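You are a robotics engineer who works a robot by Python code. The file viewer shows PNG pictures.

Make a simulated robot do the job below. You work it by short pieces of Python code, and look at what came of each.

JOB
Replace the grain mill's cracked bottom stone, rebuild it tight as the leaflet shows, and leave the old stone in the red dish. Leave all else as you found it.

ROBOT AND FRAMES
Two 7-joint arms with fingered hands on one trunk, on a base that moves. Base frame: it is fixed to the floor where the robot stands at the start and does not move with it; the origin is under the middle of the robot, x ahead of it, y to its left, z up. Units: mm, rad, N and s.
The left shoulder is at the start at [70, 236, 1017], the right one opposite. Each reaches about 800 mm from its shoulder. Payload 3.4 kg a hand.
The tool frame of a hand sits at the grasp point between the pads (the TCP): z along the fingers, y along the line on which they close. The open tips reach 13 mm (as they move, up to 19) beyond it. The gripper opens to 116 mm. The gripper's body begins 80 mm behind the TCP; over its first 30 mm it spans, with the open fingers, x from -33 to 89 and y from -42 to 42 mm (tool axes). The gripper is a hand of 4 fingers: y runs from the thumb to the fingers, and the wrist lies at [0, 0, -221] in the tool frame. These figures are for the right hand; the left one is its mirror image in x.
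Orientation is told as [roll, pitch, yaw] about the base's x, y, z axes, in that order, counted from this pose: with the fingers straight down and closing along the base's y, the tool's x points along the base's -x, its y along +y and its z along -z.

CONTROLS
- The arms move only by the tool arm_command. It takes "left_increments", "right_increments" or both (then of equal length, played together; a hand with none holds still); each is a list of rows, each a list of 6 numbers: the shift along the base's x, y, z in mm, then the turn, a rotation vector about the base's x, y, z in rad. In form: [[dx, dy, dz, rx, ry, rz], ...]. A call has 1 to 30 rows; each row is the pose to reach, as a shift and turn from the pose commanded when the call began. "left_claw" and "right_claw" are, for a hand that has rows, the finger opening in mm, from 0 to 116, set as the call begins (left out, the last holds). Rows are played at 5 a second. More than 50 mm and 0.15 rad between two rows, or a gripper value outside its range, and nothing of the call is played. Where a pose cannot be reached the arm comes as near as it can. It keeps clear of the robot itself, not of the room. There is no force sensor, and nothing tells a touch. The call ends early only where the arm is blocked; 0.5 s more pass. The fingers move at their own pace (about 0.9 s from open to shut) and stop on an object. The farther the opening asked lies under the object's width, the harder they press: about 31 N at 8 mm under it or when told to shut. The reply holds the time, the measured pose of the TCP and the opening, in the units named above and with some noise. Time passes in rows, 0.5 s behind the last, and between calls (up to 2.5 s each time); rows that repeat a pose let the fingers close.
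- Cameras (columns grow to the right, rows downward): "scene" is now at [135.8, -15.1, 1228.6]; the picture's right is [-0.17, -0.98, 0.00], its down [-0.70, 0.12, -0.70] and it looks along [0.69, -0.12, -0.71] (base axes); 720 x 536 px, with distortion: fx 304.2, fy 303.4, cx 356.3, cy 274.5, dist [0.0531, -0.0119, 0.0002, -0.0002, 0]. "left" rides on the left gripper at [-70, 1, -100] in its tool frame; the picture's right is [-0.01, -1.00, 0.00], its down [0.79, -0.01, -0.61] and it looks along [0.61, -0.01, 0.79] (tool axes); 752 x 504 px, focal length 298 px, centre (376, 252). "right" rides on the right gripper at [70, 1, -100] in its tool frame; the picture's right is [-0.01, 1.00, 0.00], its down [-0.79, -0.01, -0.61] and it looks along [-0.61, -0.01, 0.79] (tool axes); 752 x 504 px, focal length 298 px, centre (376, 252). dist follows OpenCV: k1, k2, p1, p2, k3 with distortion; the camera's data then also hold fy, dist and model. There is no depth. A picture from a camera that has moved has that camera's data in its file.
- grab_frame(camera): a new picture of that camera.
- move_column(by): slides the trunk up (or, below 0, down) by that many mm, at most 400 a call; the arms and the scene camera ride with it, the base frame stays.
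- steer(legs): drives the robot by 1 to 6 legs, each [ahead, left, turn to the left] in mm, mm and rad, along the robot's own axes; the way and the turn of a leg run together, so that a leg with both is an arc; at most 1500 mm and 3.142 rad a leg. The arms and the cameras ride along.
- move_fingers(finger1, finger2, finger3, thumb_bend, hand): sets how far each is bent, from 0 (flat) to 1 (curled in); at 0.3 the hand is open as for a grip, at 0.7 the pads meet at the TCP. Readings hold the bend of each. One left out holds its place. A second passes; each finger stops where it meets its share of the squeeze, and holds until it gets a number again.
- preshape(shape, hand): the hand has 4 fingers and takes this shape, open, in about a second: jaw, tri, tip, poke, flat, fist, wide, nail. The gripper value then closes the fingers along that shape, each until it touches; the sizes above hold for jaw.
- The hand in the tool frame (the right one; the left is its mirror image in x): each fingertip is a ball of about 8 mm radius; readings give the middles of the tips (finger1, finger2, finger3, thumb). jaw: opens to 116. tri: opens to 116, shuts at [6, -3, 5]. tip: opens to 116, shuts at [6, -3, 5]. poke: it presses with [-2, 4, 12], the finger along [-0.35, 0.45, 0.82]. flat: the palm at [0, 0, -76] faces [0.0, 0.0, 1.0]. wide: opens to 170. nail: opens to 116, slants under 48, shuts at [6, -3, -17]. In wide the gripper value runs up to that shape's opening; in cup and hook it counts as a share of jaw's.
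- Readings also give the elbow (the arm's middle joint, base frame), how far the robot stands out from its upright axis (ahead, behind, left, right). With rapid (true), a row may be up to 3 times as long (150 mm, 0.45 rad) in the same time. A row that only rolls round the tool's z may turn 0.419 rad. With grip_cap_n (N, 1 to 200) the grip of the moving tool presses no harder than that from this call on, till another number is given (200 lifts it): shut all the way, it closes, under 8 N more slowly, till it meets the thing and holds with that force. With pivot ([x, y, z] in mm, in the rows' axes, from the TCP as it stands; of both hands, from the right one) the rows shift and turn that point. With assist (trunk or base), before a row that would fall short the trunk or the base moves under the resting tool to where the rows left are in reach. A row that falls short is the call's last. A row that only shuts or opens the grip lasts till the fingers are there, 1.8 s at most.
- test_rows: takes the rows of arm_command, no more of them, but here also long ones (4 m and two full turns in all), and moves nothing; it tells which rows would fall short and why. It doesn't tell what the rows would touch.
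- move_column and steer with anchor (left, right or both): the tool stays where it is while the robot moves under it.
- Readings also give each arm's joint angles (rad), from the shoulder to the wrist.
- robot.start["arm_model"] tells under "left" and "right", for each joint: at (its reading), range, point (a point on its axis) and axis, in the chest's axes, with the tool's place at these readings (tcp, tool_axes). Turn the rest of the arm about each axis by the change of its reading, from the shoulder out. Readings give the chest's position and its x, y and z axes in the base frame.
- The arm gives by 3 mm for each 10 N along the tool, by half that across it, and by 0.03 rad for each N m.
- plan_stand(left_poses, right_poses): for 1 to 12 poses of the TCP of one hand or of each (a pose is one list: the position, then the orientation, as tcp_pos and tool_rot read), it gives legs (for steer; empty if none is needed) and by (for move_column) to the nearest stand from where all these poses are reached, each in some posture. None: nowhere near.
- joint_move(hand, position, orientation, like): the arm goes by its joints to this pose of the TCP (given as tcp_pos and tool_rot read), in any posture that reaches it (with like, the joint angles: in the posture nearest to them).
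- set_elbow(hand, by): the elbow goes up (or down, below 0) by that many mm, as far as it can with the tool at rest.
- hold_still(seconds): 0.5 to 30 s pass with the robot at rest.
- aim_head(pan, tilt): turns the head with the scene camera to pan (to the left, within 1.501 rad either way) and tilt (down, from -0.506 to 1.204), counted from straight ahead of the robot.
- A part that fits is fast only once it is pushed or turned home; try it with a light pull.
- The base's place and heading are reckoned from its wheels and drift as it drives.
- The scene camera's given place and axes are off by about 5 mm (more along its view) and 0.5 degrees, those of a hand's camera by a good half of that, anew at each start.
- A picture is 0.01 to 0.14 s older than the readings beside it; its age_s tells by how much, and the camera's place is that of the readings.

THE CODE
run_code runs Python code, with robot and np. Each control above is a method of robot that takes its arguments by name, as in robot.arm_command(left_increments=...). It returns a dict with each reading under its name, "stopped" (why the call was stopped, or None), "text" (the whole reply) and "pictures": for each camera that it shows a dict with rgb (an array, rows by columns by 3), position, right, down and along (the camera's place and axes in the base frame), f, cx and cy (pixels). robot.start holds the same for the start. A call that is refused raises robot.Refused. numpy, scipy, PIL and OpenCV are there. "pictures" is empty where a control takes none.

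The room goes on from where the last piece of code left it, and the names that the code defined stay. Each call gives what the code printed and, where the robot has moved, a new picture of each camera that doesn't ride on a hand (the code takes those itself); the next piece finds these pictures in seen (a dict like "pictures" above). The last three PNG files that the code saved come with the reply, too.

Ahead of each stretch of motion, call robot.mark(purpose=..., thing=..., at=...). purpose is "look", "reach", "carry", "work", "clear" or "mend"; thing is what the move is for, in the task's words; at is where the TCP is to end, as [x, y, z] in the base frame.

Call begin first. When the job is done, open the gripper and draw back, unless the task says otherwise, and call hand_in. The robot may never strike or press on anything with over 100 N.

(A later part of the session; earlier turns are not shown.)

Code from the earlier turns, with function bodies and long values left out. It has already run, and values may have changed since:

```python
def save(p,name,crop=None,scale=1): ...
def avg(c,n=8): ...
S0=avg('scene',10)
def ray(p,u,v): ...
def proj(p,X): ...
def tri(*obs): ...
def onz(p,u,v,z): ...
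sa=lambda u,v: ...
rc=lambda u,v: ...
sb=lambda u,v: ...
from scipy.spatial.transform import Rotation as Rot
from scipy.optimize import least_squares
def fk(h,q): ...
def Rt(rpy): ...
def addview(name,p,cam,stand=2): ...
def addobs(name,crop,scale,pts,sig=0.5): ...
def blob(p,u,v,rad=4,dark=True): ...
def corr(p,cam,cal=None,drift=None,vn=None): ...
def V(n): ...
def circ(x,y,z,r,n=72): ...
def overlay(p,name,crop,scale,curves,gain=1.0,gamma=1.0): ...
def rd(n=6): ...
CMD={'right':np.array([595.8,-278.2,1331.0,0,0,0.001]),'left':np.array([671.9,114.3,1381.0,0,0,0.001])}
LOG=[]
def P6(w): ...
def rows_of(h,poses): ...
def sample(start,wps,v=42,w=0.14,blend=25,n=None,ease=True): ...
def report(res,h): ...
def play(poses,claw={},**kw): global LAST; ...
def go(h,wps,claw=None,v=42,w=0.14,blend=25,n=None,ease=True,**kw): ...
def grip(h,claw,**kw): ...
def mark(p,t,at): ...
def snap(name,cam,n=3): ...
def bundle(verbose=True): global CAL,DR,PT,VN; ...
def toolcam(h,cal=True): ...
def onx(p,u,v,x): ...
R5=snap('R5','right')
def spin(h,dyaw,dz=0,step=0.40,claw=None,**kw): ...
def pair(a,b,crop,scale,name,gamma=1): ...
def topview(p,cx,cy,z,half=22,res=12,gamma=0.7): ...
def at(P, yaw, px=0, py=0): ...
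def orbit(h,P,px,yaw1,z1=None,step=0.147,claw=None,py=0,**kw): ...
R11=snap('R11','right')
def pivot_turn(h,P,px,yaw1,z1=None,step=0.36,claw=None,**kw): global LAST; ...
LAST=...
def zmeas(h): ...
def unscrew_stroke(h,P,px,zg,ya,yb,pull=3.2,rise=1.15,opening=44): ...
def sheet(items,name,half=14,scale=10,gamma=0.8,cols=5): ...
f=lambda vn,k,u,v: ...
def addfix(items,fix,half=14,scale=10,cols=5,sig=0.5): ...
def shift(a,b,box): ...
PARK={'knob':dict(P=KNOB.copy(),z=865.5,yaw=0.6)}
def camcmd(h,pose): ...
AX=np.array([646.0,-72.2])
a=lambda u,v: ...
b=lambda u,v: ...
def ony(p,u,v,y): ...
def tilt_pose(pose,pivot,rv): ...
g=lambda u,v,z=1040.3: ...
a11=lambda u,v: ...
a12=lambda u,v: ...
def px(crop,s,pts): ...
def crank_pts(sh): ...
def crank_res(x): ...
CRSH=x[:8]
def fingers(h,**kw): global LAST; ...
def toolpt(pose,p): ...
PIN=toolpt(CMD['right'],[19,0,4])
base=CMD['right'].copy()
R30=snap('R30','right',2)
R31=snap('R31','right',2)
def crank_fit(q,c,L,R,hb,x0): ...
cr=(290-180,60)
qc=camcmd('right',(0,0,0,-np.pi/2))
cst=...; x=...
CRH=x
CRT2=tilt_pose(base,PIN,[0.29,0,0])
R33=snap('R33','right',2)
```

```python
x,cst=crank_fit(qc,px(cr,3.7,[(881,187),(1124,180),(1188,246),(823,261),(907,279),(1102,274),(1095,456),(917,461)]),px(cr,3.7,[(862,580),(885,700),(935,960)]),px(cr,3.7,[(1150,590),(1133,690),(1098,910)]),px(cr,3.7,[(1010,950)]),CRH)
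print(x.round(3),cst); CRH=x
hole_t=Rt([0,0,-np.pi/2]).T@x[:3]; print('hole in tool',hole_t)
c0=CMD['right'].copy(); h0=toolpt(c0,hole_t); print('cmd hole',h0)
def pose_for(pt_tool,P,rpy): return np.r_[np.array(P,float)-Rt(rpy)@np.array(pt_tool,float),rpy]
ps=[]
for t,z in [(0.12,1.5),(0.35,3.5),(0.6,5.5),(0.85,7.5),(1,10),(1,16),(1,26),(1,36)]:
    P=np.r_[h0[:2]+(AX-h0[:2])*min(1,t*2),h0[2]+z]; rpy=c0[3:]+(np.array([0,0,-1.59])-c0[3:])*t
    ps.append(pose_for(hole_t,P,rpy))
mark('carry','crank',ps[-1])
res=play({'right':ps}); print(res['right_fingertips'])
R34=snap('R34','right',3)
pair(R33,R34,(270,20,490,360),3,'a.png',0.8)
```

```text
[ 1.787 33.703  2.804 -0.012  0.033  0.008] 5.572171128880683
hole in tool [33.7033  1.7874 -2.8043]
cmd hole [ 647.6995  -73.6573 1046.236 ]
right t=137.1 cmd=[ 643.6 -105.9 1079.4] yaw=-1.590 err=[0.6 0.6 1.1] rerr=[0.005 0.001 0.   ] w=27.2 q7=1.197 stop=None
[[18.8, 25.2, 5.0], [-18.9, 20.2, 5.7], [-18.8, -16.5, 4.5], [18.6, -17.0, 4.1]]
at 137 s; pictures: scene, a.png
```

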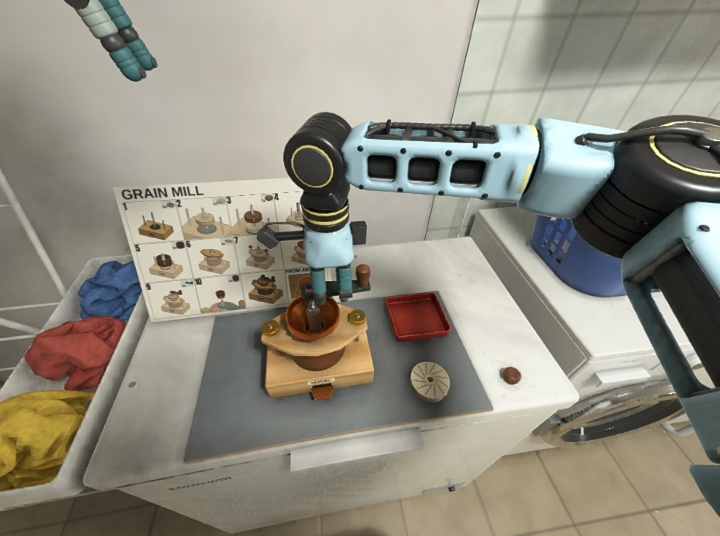

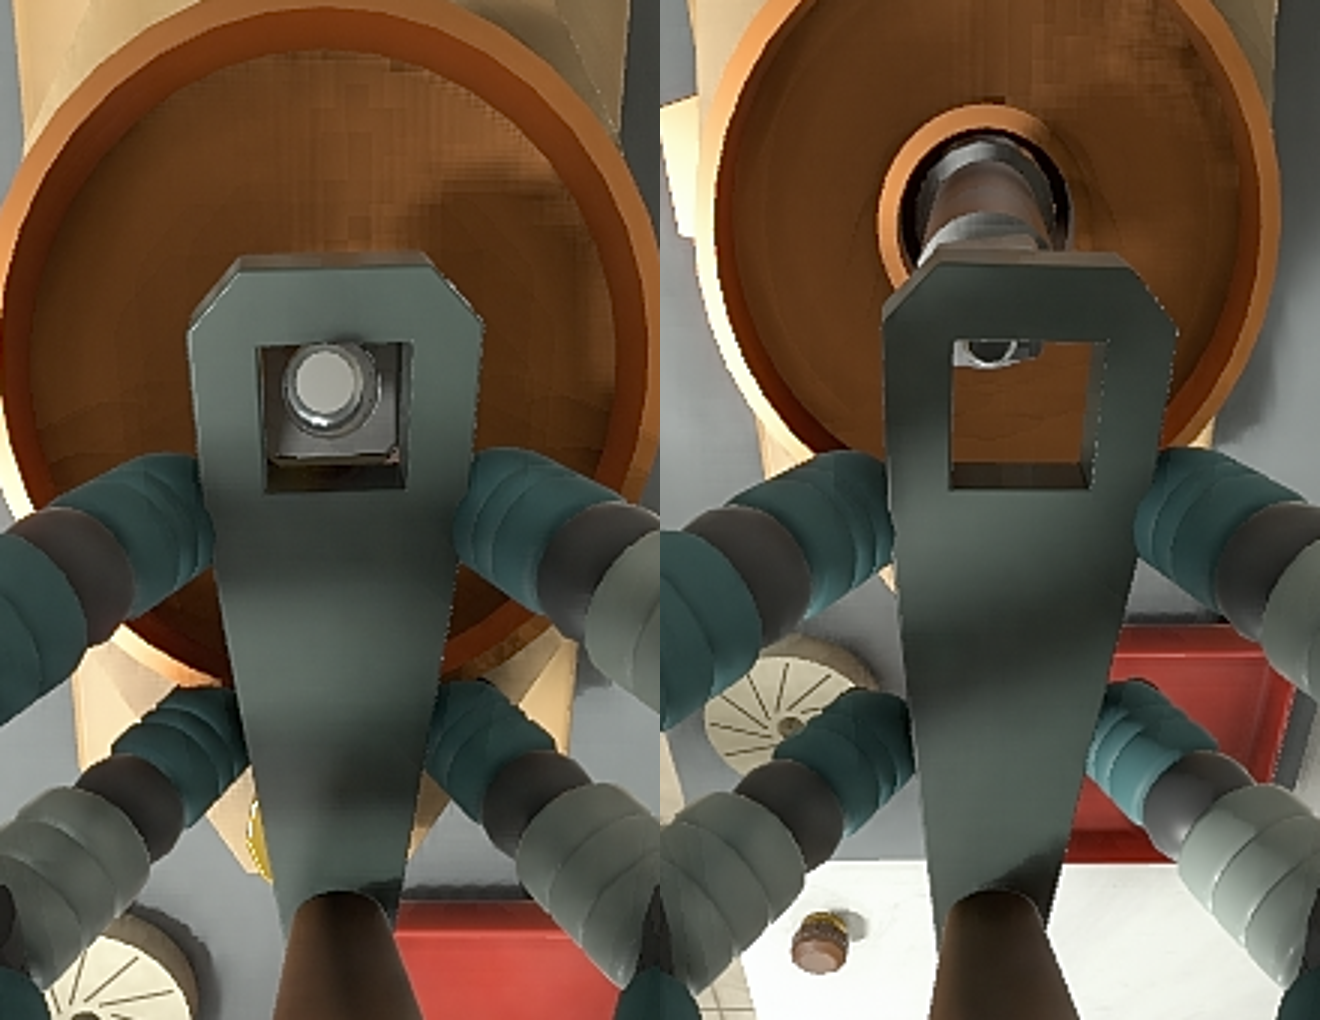

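```python
def seg(a,b,n=40): return np.linspace(np.array(a,float),np.array(b,float),n)
def rect(c,z): return np.vstack([seg([*c[i],z],[*c[(i+1)%4],z]) for i in range(4)])
for z in (872,876,880):
    print(z,'R3',[onz(V('R3'),280+u/3.5-.5,60+v/3.5-.5,z)[:2] for u,v in [(417,430),(560,294),(672,470),(530,558)]])
    print(z,'R11',[onz(V('R11'),u/1.6-.5,v/1.6-.5,z)[:2] for u,v in [(210,252),(150,335),(240,410),(343,300)]])
    print(z,'S0',[onz(V('S0'),390+u/6-.5,150+v/6-.5,z)[:2] for u,v in [(360,291),(470,190),(260,133),(150,228)]])
print('mat right edge',[onz(V('R3'),280+u/3.5-.5,60+v/3.5-.5,858) for u,v in [(100,576),(400,572),(676,566)]])
print('freezer right edge',[onz(V('R3'),u/1.6-.5,v/1.6-.5,849) for u,v in [(530,468),(700,466)]])
x,cst=crank_fit(qc,px((270-220,20),3,[(937,266),(1133,267),(1178,322),(883,321),(950,339),(1109,340),(1093,489),(948,489)]),px((50,20),3,[(897,600),(915,750),(932,900)]),px((50,20),3,[(1122,620),(1090,750),(1058,890)]),px((50,20),3,[(998,890)]),CRH)
print(x.round(3),cst); CRH=x
```

```text
872 R3 [array([ 655.4, -302.5]), array([ 715. , -244.2]), array([ 774.4, -327.7]), array([ 711.5, -372.6])]
872 R11 [array([ 657.2, -307.3]), array([ 712.6, -375.4]), array([ 776.6, -345. ]), array([ 688.9, -238.2])]
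872 S0 [array([ 669.9, -307. ]), array([ 729.1, -374.4]), array([ 786. , -312.6]), array([ 724.2, -247.9])]
876 R3 [array([ 655.2, -300.7]), array([ 714.2, -242.9]), array([ 773. , -325.6]), array([ 710.8, -370.1])]
876 R11 [array([ 655.8, -304. ]), array([ 710.5, -371.1]), array([ 773.6, -341.2]), array([ 687.1, -235.9])]
876 S0 [array([ 663.9, -303.6]), array([ 722.4, -370.2]), array([ 778.7, -309.1]), array([ 717.5, -245.2])]
880 R3 [array([ 654.9, -298.8]), array([ 713.4, -241.6]), array([ 771.7, -323.6]), array([ 710. , -367.7])]
880 R11 [array([ 654.4, -300.7]), array([ 708.3, -366.9]), array([ 770.5, -337.4]), array([ 685.3, -233.6])]
880 S0 [array([ 657.9, -300.2]), array([ 715.7, -366. ]), array([ 771.3, -305.6]), array([ 710.9, -242.4])]
mat right edge [array([ 493.8, -382.1,  858. ]), array([ 648. , -386.6,  858. ]), array([ 789.5, -389.4,  858. ])]
freezer right edge [array([ 509.4, -564. ,  849. ]), array([ 742.3, -571.1,  849. ])]
[ 5.08  34.11   3.174 -0.007  0.099 -0.046] 9.577152172581252
at 137 s; pictures: none, as the robot has not moved
```

```python
def crank_fit(q,c,L,R,hb,x0,peg=None):
    cc,LL,RR,hh=crank_pts(CRSH)
    def res(x):
        W=lambda X:Rot.from_rotvec(x[3:]).apply(X)+x[:3]
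        out=[(proj(q,W(cc))-c).ravel()/.5,(proj(q,W(hh))-hb).ravel()/.7]
        ls=[(L,LL),(R,RR)]
        if peg is not None: ls.append((peg,np.array([[0,-83,0],[0,-83,35.]])))
        for d,E in ls:
            e=proj(q,W(E)); t=e[1]-e[0]; nn=np.array([-t[1],t[0]])/np.linalg.norm(t); out.append((d-e[0])@nn/(.5 if d is not peg else .25))
        return np.concatenate(out)
    s=least_squares(res,x0); return s.x,s.cost
c5=(50,20)
x,cst=crank_fit(qc,px(c5,3,[(937,266),(1133,267),(1178,322),(883,321),(950,339),(1109,340),(1093,489),(948,489)]),px(c5,3,[(897,600),(915,750),(932,900)]),px(c5,3,[(1122,620),(1090,750),(1058,890)]),px(c5,3,[(998,890)]),CRH,peg=px(c5,3,[(998,1018)]))
print(x.round(3),cst); CRH=x
def hand_for_crank(pos,Rc,inh):
    Rh=Rc*Rot.from_rotvec(inh[3:]).inv()
    e=(Rh*Rot.from_euler('z',-np.pi/2)).as_euler('xyz')
    return np.r_[np.array(pos)-Rh.apply(inh[:3]),e]
Rc=Rot.from_euler('xz',[0.32,-0.02]); hole=np.array([700,-367,879.5])-Rc.apply([0,3,-8])
CP=hand_for_crank(hole,Rc,CRH); print(CP,hole)
print('basket',[onz(V('S2'),u,v,z) for u,v,z in [(543,155,1120),(535,250,880),(590,295,880),(640,225,1120)]])
up=lambda p,dz:P6(p)+[0,0,dz,0,0,0]
wps=[up(CMD['right'],15),np.r_[690,-330,1075,CP[3:]*[.5,.5,1]],up(CP,70),up(CP,12)]
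ps=sample(CMD['right'],wps,blend=50)
print(robot.test_rows(right_increments=rows_of('right',ps))['text'])
```

```text
[ 5.003 33.963  2.682 -0.013  0.036 -0.048] 19.01287944989392
[ 695.9912 -403.6581  872.3248    0.0522    0.3313   -1.5402] [ 699.8927 -372.3632  886.1502]
basket [array([ 947.5, -657. , 1120. ]), array([ 869.6, -700.8,  880. ]), array([ 695.7, -732.4,  880. ]), array([ 663.6, -654.6, 1120. ])]
every row is in reach
right fingertips at the last pose, as now bent (base frame): [[721.0, -384.0, 887.0], [717.0, -420.0, 874.0], [680.0, -421.0, 874.0], [679.0, -385.0, 886.0]]
at 137 s; pictures: scene
```

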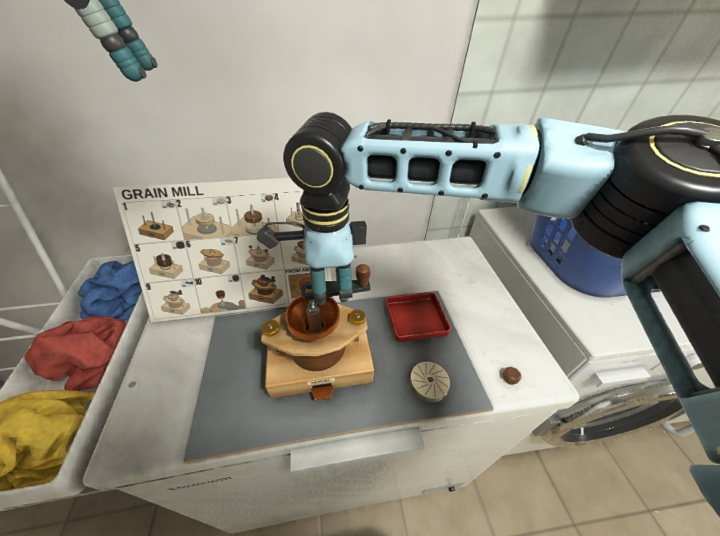

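```python
mark('carry','crank',CP)
res=play({'right':ps}); print(res['right_fingertips'],res['right_elbow'])
R35=snap('R35','right',3); S35=snap('S35','scene',4); L35=snap('L35','left',6)
pair(R34,R35,(250,20,510,400),2.6,'a.png',0.8); save(S35,'b.png',(370,250,570,400),6); save(L35,'c.png',(440,60,600,170),8)
```

```text
right t=140.8 cmd=[ 696.  -403.7  884.3] yaw=-1.540 err=[-0.3 -0.7  0.6] rerr=[-0.     0.002  0.002] w=26.9 q7=0.11 stop=None
[[18.8, 25.2, 5.0], [-18.9, 20.2, 5.7], [-19.3, -17.2, 2.4], [18.6, -17.0, 4.1]] [403.6, -529.3, 1207.1]
at 141 s; pictures: scene, a.png, b.png, c.png
```

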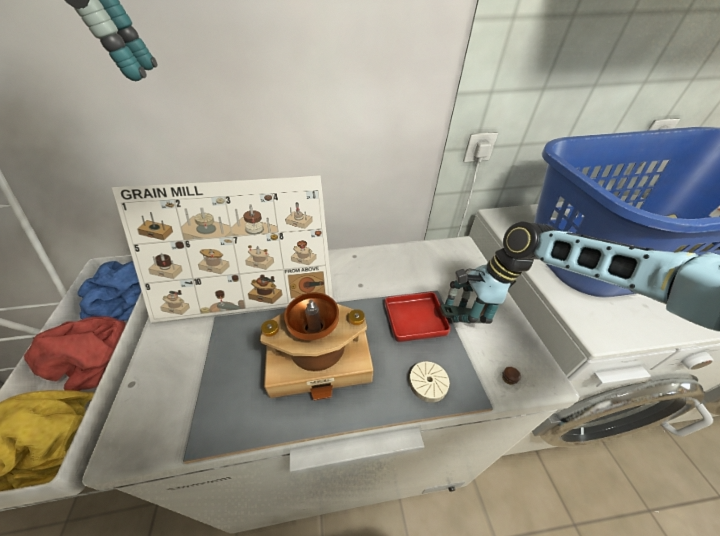

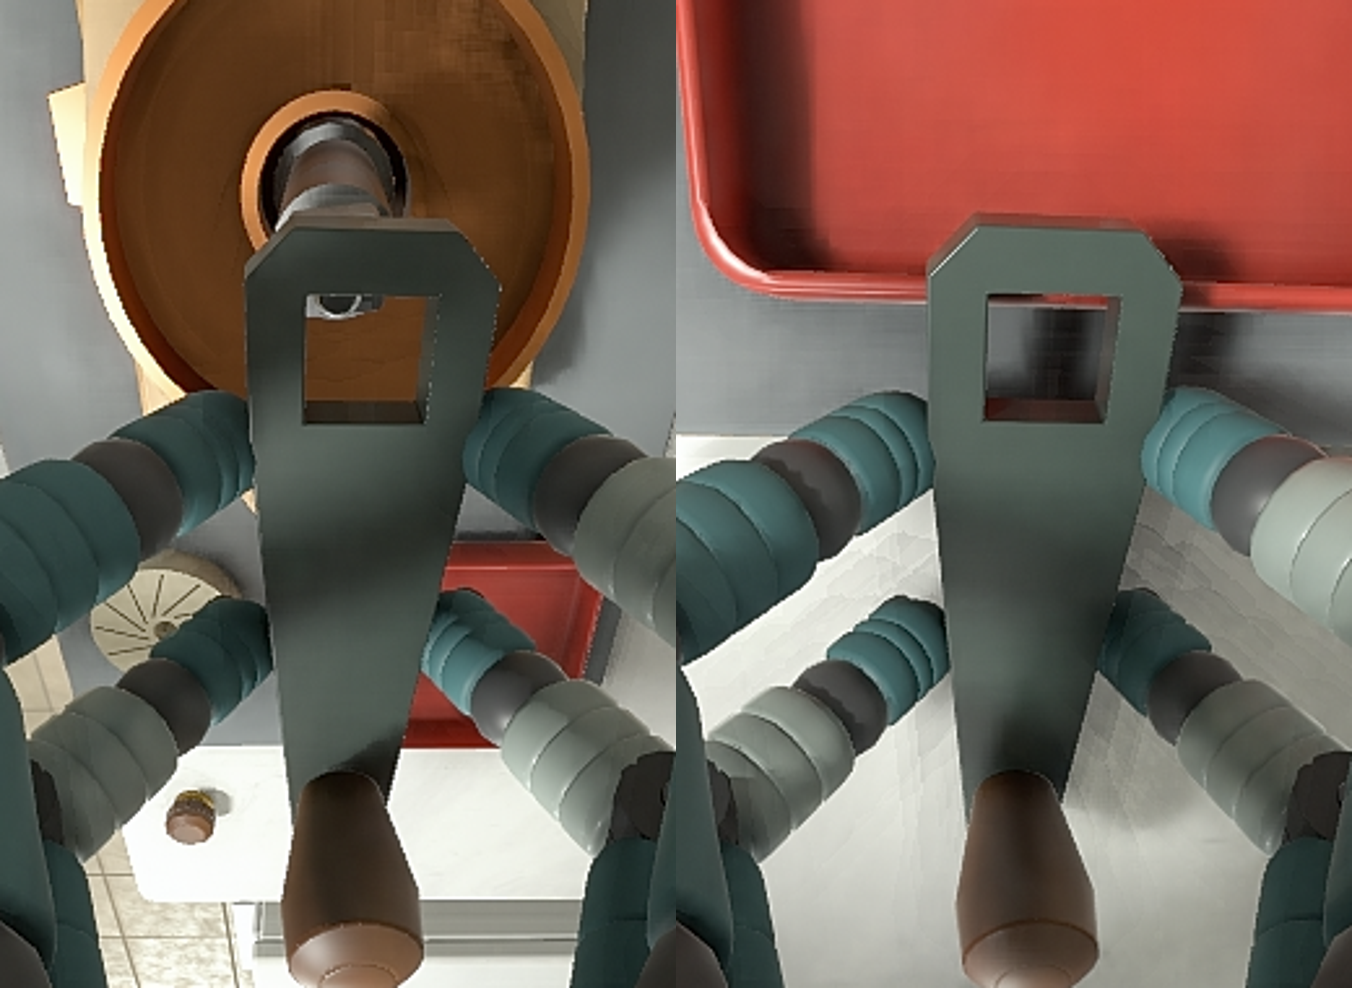

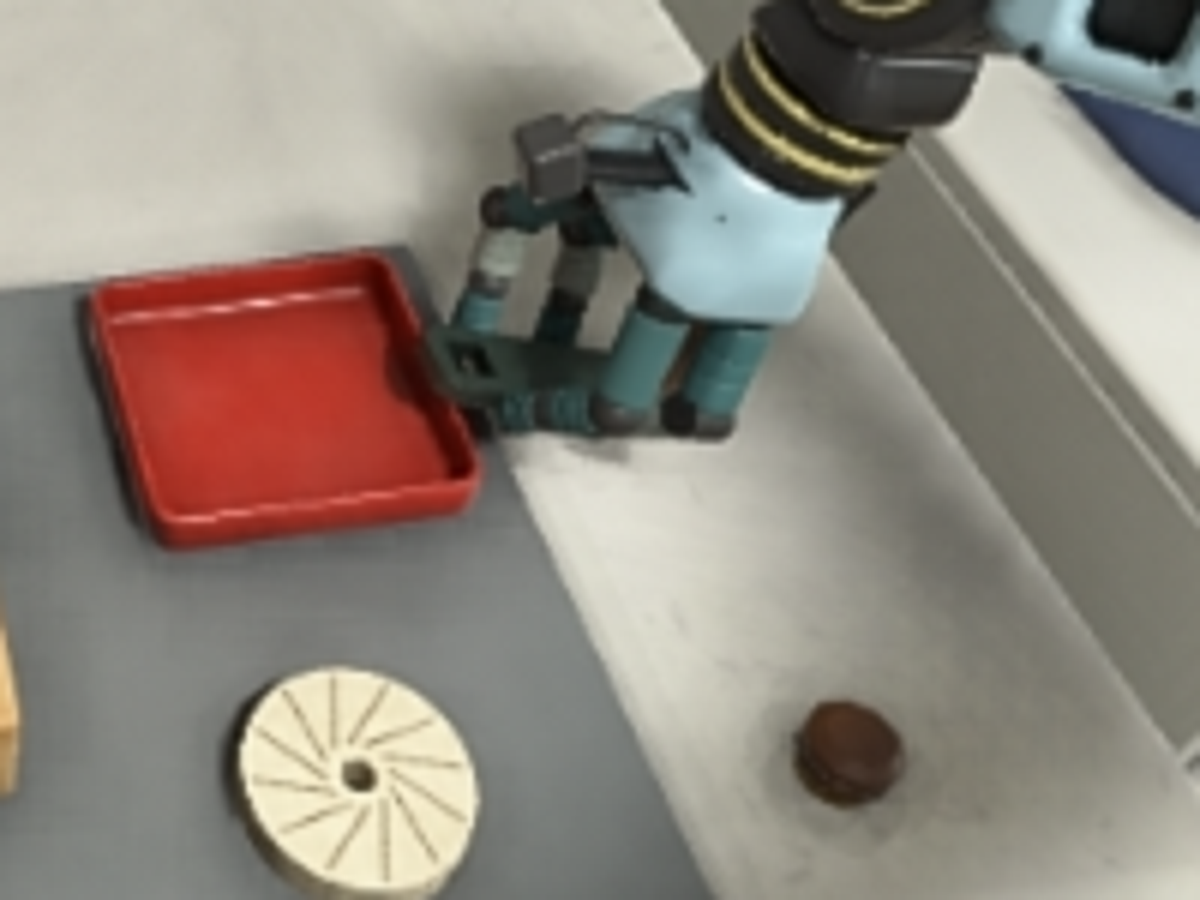

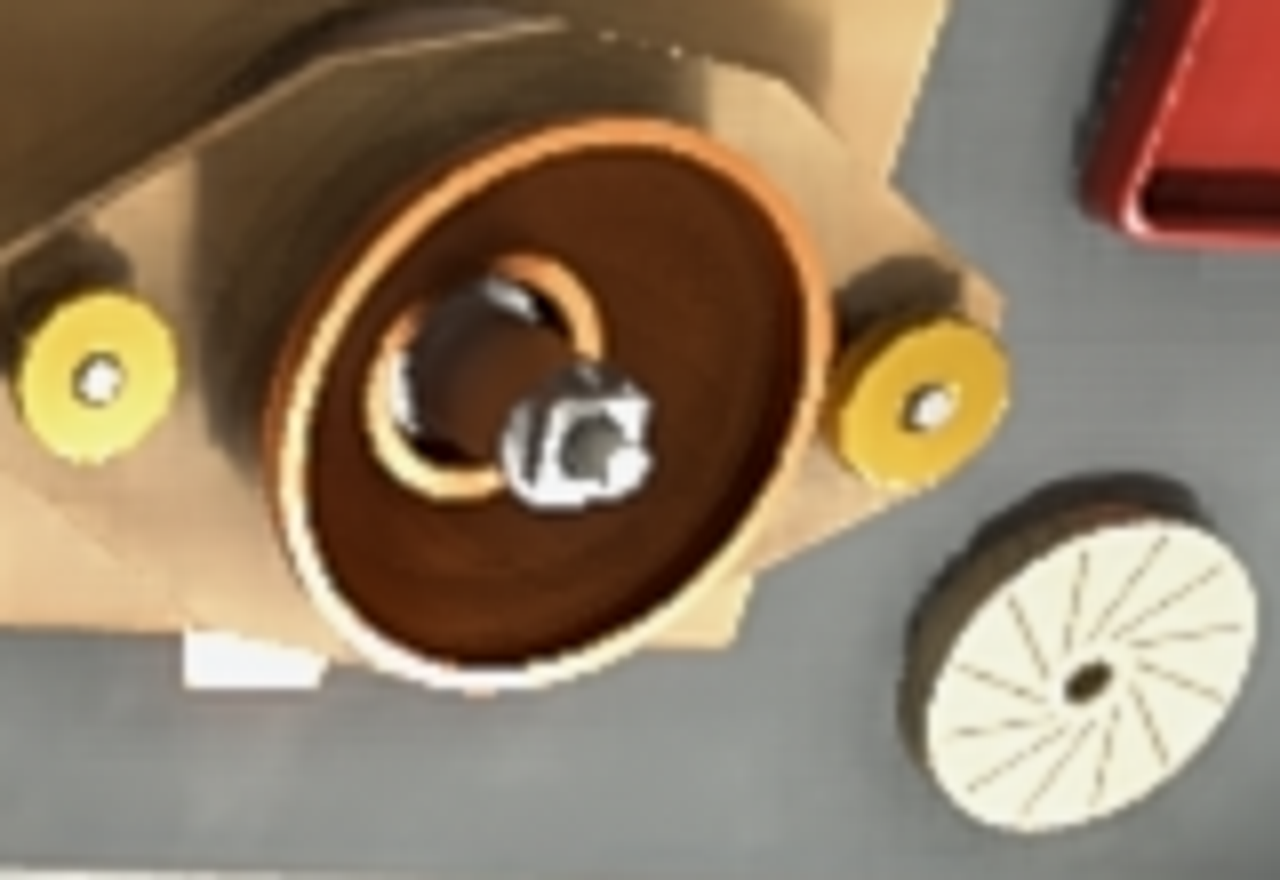

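```python
q=corr(R35,'right'); rim=onz(q,250+(1070-676)/2.6-.5,20+305/2.6-.5,879); print('rim',rim)
dy=float(np.clip(rim[1]+367+1.5,-5,6)); print(dy)
CP=CP+[0,dy,0,0,0,0]
res=play({'right':[up(CP,z) for z in (7,3,0.5,-1.2)]}); print(res['right_fingertips'])
R36=snap('R36','right',2)
print(shift(R35,R36,(350,100,440,200)),shift(R35,R36,(360,310,410,395)))
pair(R35,R36,(250,20,510,400),2.6,'a.png',0.8)
```

```text
rim [ 706.7 -365.7  879. ]
2.8000000000000114
right t=141.8 cmd=[ 696.  -400.9  871.1] yaw=-1.540 err=[-0.3 -1.1  6.5] rerr=[ 0.005 -0.005 -0.001] w=26.8 q7=0.099 stop=None
[[19.6, 26.0, 4.6], [-18.5, 19.3, 5.2], [-19.3, -17.2, 2.4], [19.5, -15.4, 2.9]]
(array([0.1 , 2.49], dtype=float32), 0.823) (array([-1.49,  0.37], dtype=float32), 0.912)
at 142 s; pictures: scene, a.png
```

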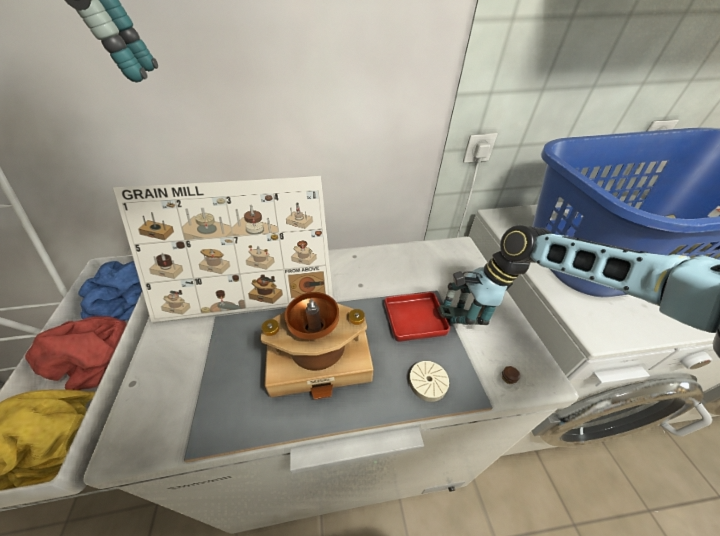

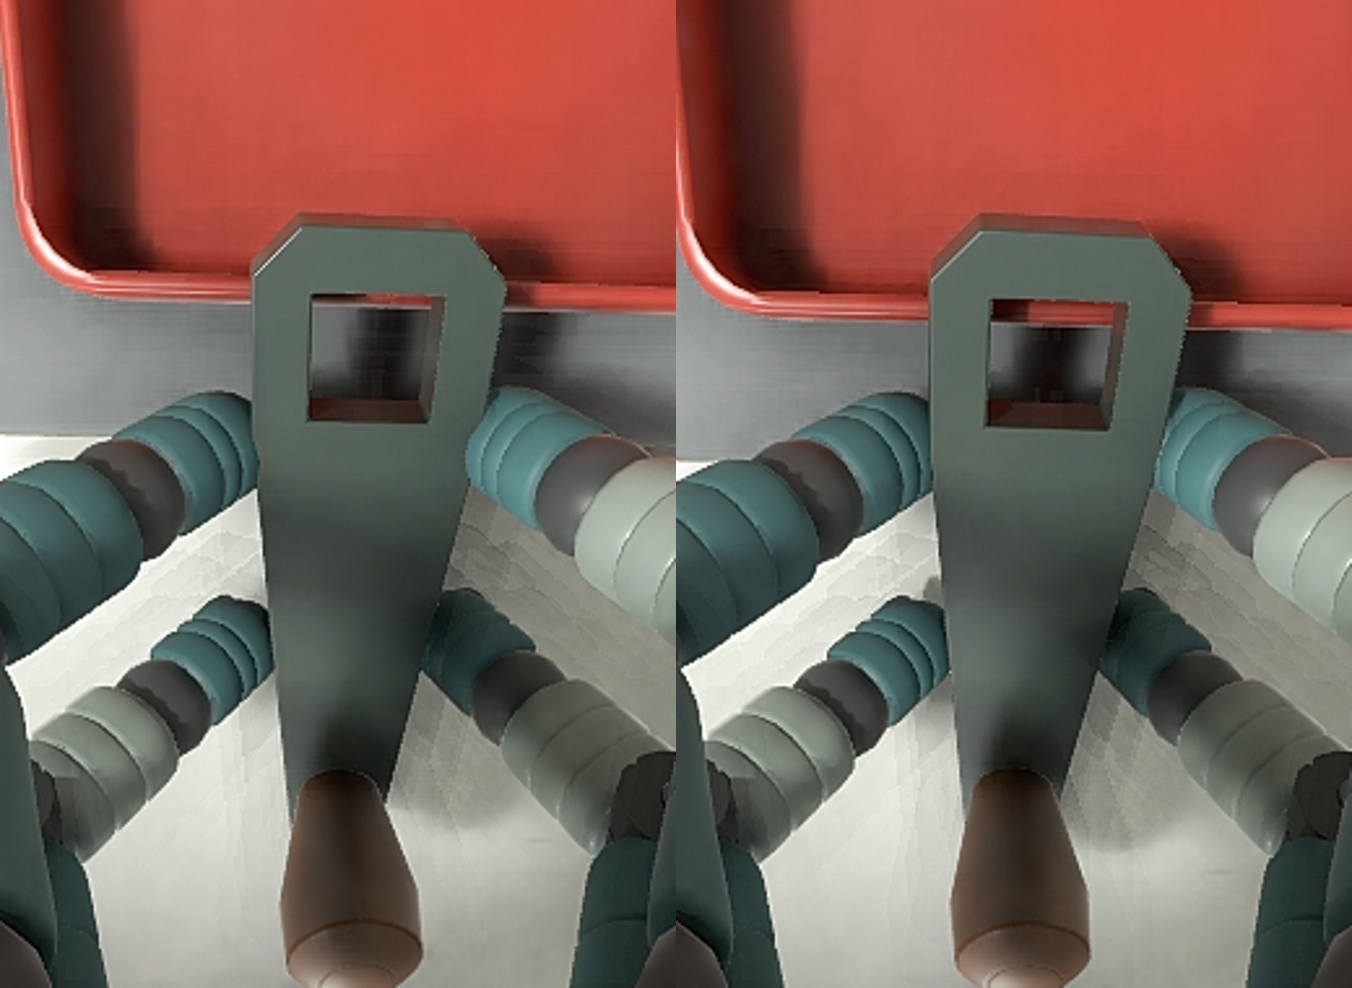

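```python
q5=corr(R35,'right'); q6=corr(R36,'right'); print(q5['position'],q6['position'])
for z in (876,880,884,888): print(z,onz(q5,250+(690-676)/2.6-.5,20+150/2.6-.5,z),onz(q6,250+(680-676)/2.6-.5,20+170/2.6-.5,z))
for z in (852,858,864): print('mat edge',z,onz(q5,250+50/2.6-.5,20+435/2.6-.5,z))
c6=(250-260,20)
x,cst=crank_fit(qc,px(c6,2.6,[(977,229),(1148,237),(1191,289),(930,280),(990,298),(1128,303),(1112,431),(984,427)]),px(c6,2.6,[(935,500),(948,650),(962,790)]),px(c6,2.6,[(1148,490),(1108,640),(1068,785)]),px(c6,2.6,[(1015,770)]),CRH,peg=px(c6,2.6,[(1020,940)]))
print(x.round(3),cst)
meas=np.r_[LAST['right_tcp_pos'],LAST['right_tool_rot']]
Rh=Rot.from_euler('xyz',meas[3:])*Rot.from_euler('z',np.pi/2)
Wc=lambda X:meas[:3]+Rh.apply(x[:3]+Rot.from_rotvec(x[3:]).apply(X))
print(Wc([[0,15.3,-8],[0,3,-8],[0,-92,-8]]).round(1))
S36=snap('S36','scene',8); save(S36,'b.png',(420,280,500,345),14)
save(R36,'a.png',None,1.6)
```

```text
[ 691.6026 -371.6203  999.3928] [ 691.4165 -368.6134  992.8867]
876 [ 653.8 -345.7  876. ] [ 655. -346.  876.]
880 [ 655.  -346.6  880. ] [ 656.3 -346.8  880. ]
884 [ 656.2 -347.4  884. ] [ 657.5 -347.6  884. ]
888 [ 657.5 -348.3  888. ] [ 658.8 -348.4  888. ]
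mat edge 852 [ 647.2 -386.9  852. ]
mat edge 858 [ 649.  -386.3  858. ]
mat edge 864 [ 650.8 -385.7  864. ]
[ 5.96  33.978  4.551  0.009  0.024 -0.064] 9.568398579599931
[[ 701.1 -354.3  891.1]
 [ 700.7 -365.8  886.9]
 [ 697.5 -455.1  854.6]]
at 142 s; pictures: b.png, a.png
```

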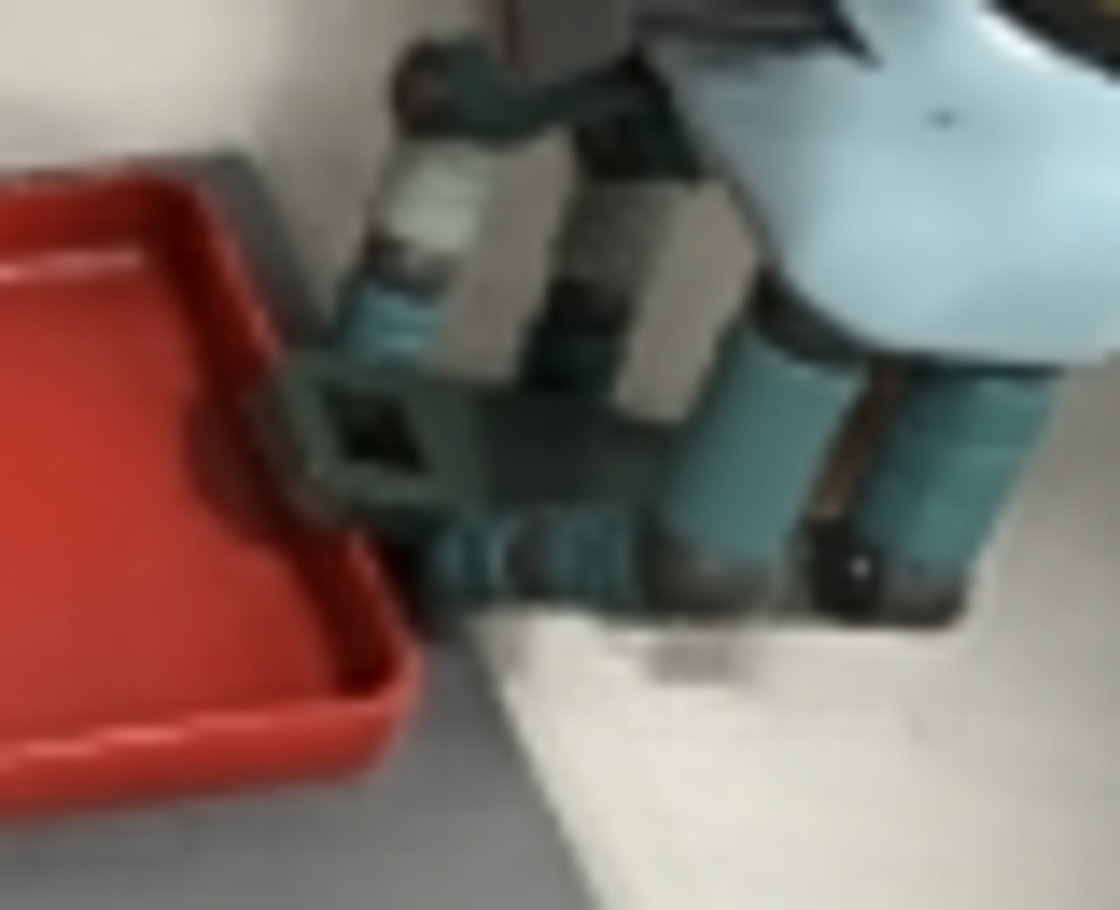

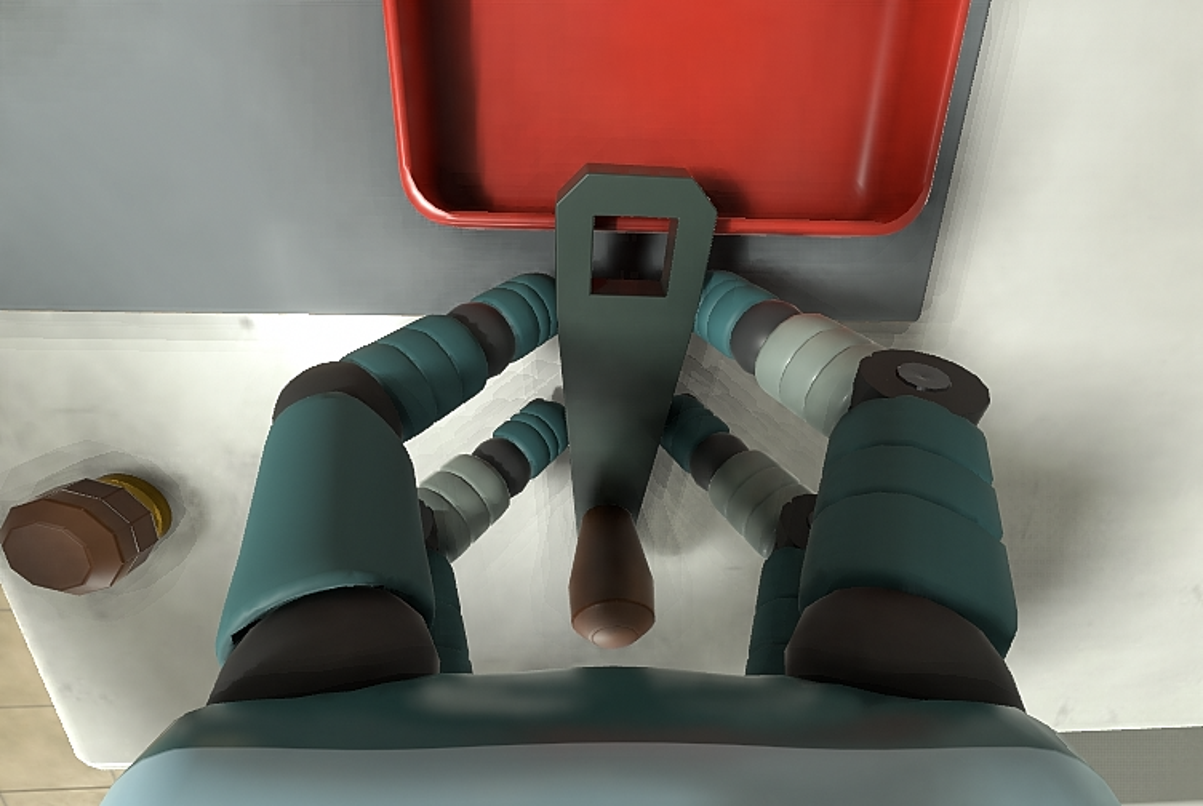

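```python
CP2=tilt_pose(up(CP,5.2),[700,-365.8,886],[0.05,0,0]); print(CP2)
res=play({'right':[(CMD['right']+CP2)/2,CP2]})
R37=snap('R37','right',2)
mark('clear','crank',up(CP2,60))
res=play({'right':[CP2]*3},{'right':48},grip_cap_n=200)
R38=snap('R38','right',1);R38=snap('R38','right',1); R38=snap('R38','right',2)
pair(R37,R38,(250,20,510,420),2.6,'a.png',0.8)
```

```text
[ 695.9912 -400.3907  875.7832    0.0538    0.3812   -1.5396]
right t=142.5 cmd=[ 696.  -400.4  875.8] yaw=-1.540 err=[-0.2 -1.6  2.3] rerr=[-0.002 -0.006 -0.001] w=26.9 q7=0.059 stop=None
right t=144.0 cmd=[ 696.  -400.4  875.8] yaw=-1.540 err=[ 0.9 -0.4  0.3] rerr=[-0.    -0.001 -0.002] w=48.4 q7=0.058 stop=None
at 144 s; pictures: scene, a.png
```

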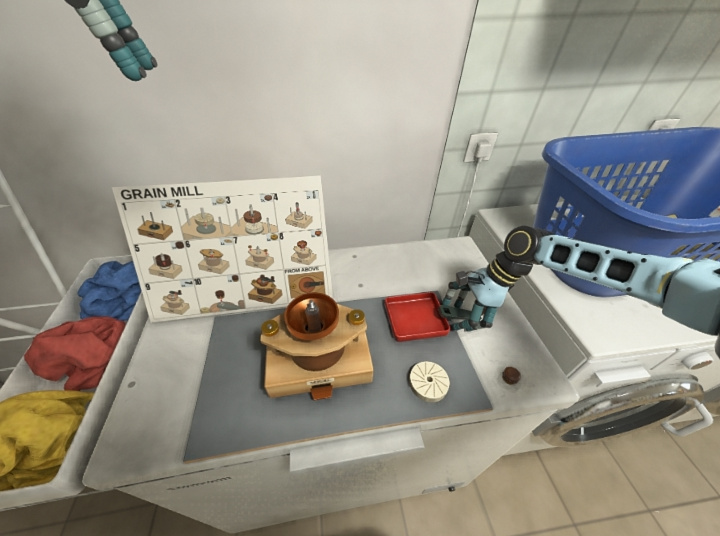

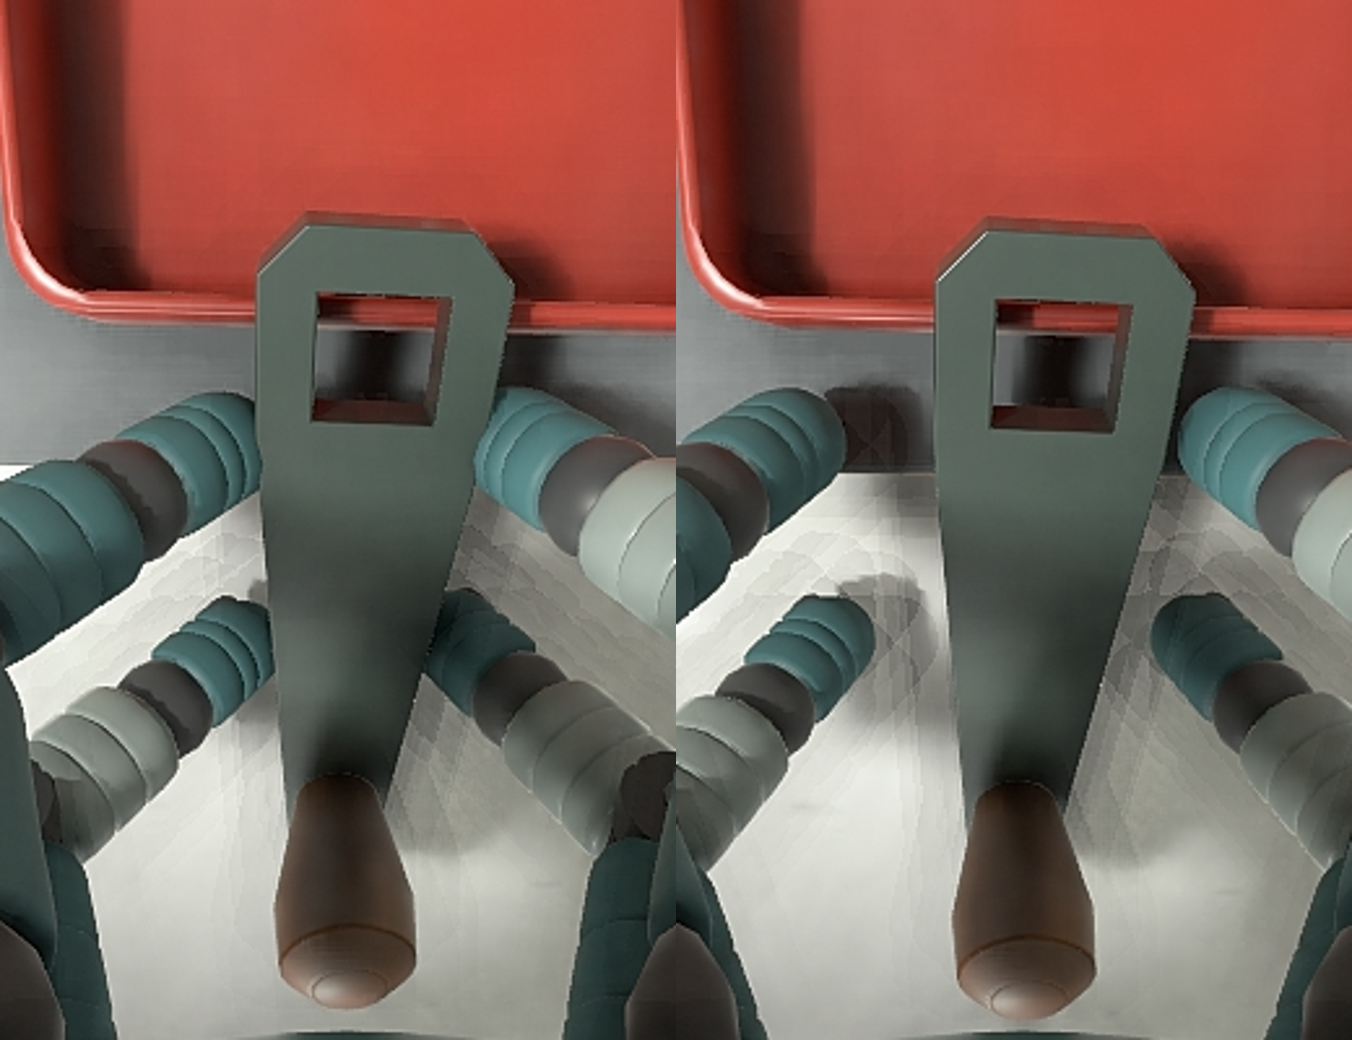

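```python
PARK['crank']=dict(pose=CP2.copy())
def circfit(obs,x0,fix={}):
    # obs: list of (cam, Nx2 pixels); fit cx,cy,z,r
    names=['x','y','z','r']; free=[i for i,n in enumerate(names) if n not in fix]
    def full(x):
        f=np.array([fix.get(n,0.) for n in names],float); f[free]=x; return f
    def res(x):
        f=full(x); out=[]
        for q,uv in obs:
            for u,v in uv:
                o,d=ray(q,u,v); t=(f[2]-o[2])/d[2]; P=o+d*t; out.append((np.hypot(*(P[:2]-f[:2]))-f[3])*300/t)
        return out
    s=least_squares(res,np.array(x0,float)[free]); return full(s.x).round(2),np.round(np.abs(s.fun).max(),2)
oL=(corr(L35,'left'),px((440,60),8,[(620,116),(833,330),(480,692),(745,570),(785,190),(350,645)]))
oR=(corr(R34,'right'),px((50,20),3,[(1280,200),(697,210),(790,440),(1230,400),(735,365)]))
print('hopper',circfit([oL],[646,-72,1022,47],{'z':1022}),circfit([oR],[646,-72,1022,47],{'z':1022}),circfit([oL,oR],[646,-72,1022,47]))
TC=toolcam('right')
print('knuckles',onx(TC,410/1.6,398/1.6,19),onx(TC,836/1.6,365/1.6,30),onx(TC,897/1.6,380/1.6,30),onx(TC,776/1.6,365/1.6,30))
save(R11,'a.png',(210,150,300,230),12); save(R5,'b.png',(200,130,290,215),12); save(np.clip(255*(S0['rgb']/255)**0.7,0,255),'c.png',(365,135,405,180),24)
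```

```text
hopper (array([ 645.18,  -72.74, 1022.  ,   47.39]), np.float64(0.54)) (array([ 646.12,  -69.12, 1022.  ,   46.07]), np.float64(1.18)) (array([ 646.15,  -70.67, 1019.7 ,   46.8 ]), np.float64(2.89))
knuckles [ 19.  -34.1 -30.9] [ 30.   34.7 -38.8] [ 30.   41.8 -42.9] [ 30.   25.9 -38.6]
at 144 s; pictures: a.png, b.png, c.png
```

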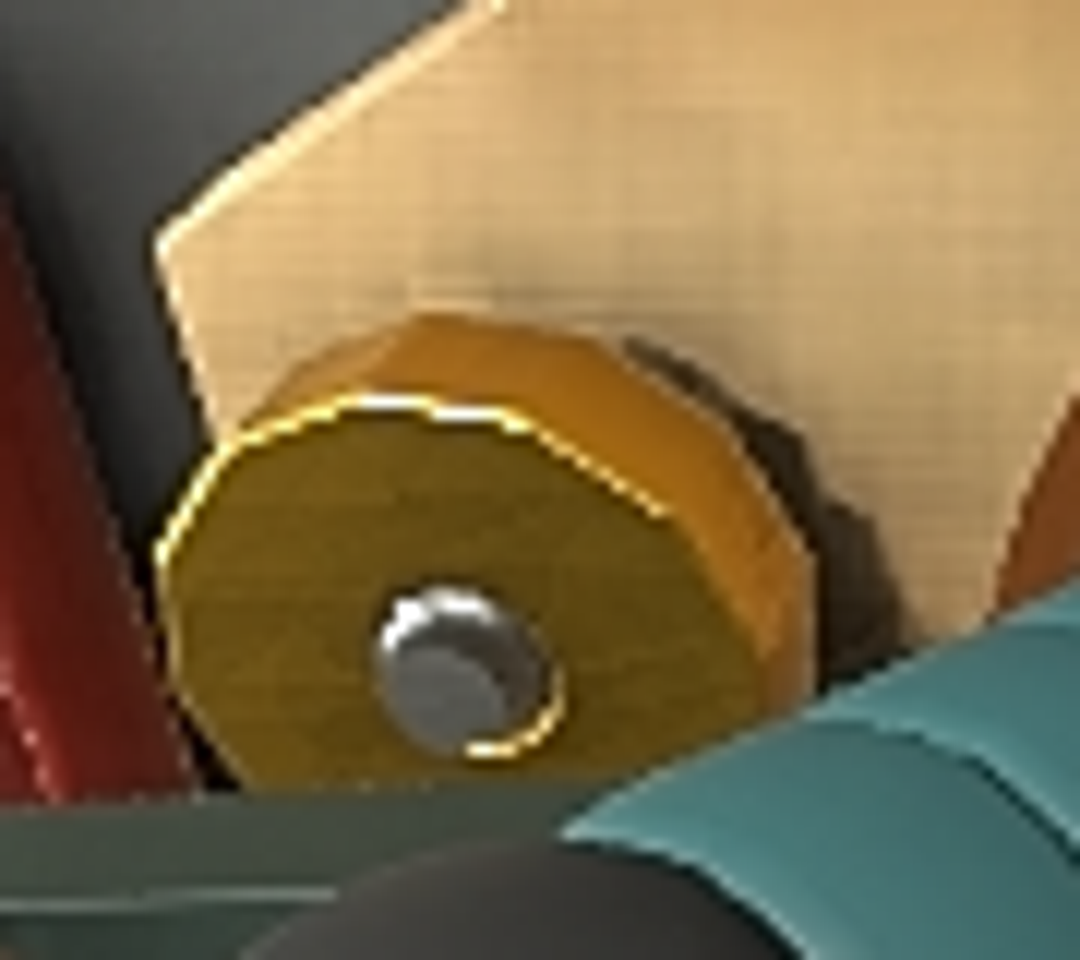

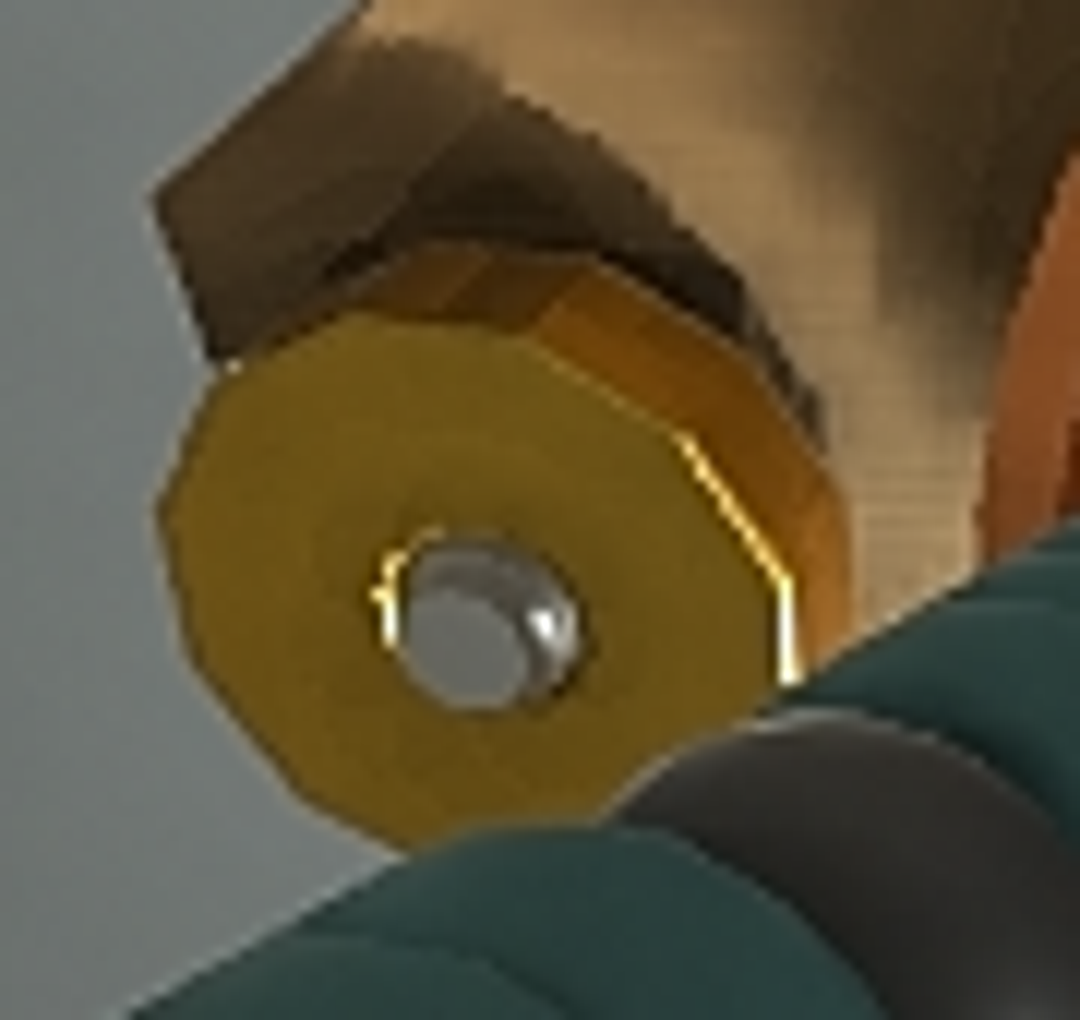

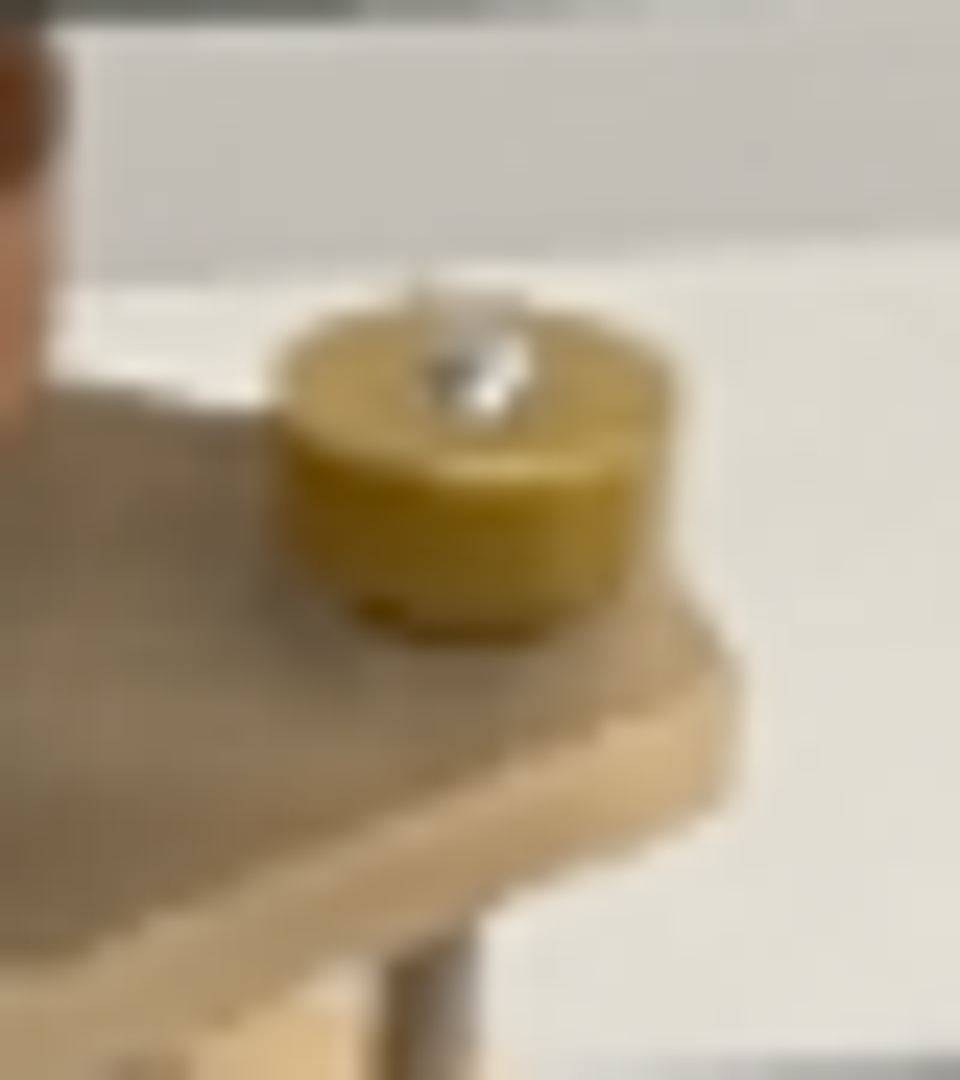

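```python
def both(wr,wl,claw={},v=42,w=0.14,blend=50,**kw):
    a=sample(CMD['right'],wr,v,w,blend); b=sample(CMD['left'],wl,v,w,blend); n=max(len(a),len(b))
    if len(a)<n: a=sample(CMD['right'],wr,v,w,blend,n=n)
    if len(b)<n: b=sample(CMD['left'],wl,v,w,blend,n=n)
    return play({'right':a,'left':b},claw,**kw)
el=np.array([np.array(l[1]['left_tcp_pos'])-l[0]['left'][:3] for l in LOG]); print(el.mean(0),el.std(0))
rl=np.array([l[1]['left_tool_rot'] for l in LOG]); print(rl.mean(0))
CMD['left'][:3]+=el.mean(0).round(1)
HOP=np.array([645.8,-71.0])
back=np.r_[toolpt(CP2,[0,0,-60]),CP2[3:]]
mark('reach','hopper',(*HOP,1019))
res=both([back,(640,-290,1050,-2.4)],[(655,-20,1200,0),(*HOP,1100,0)],{'left':106})
L39=snap('L39','left',3); R39=snap('R39','right',2); S39=snap('S39','scene',3)
save(L39,'a.png',(226,0,526,260),4); save(R39,'b.png',None,1.5)
```

```text
[ 1.4    -0.5405  0.0238] [0.6904 0.9505 0.7306]
[0.    0.003 0.002]
right t=147.5 cmd=[ 640. -290. 1050.] yaw=-2.400 err=[-0.2 -0.8  1.8] rerr=[ 0.004 -0.003  0.002] w=48.4 q7=1.73 stop=None
left t=147.5 cmd=[ 645.8  -71.  1100. ] yaw=0.000 err=[-2.8  0.4 -0.2] rerr=[-0.     0.001  0.002] w=105.9 q7=-0.583 stop=None
at 148 s; pictures: scene, a.png, b.png
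```

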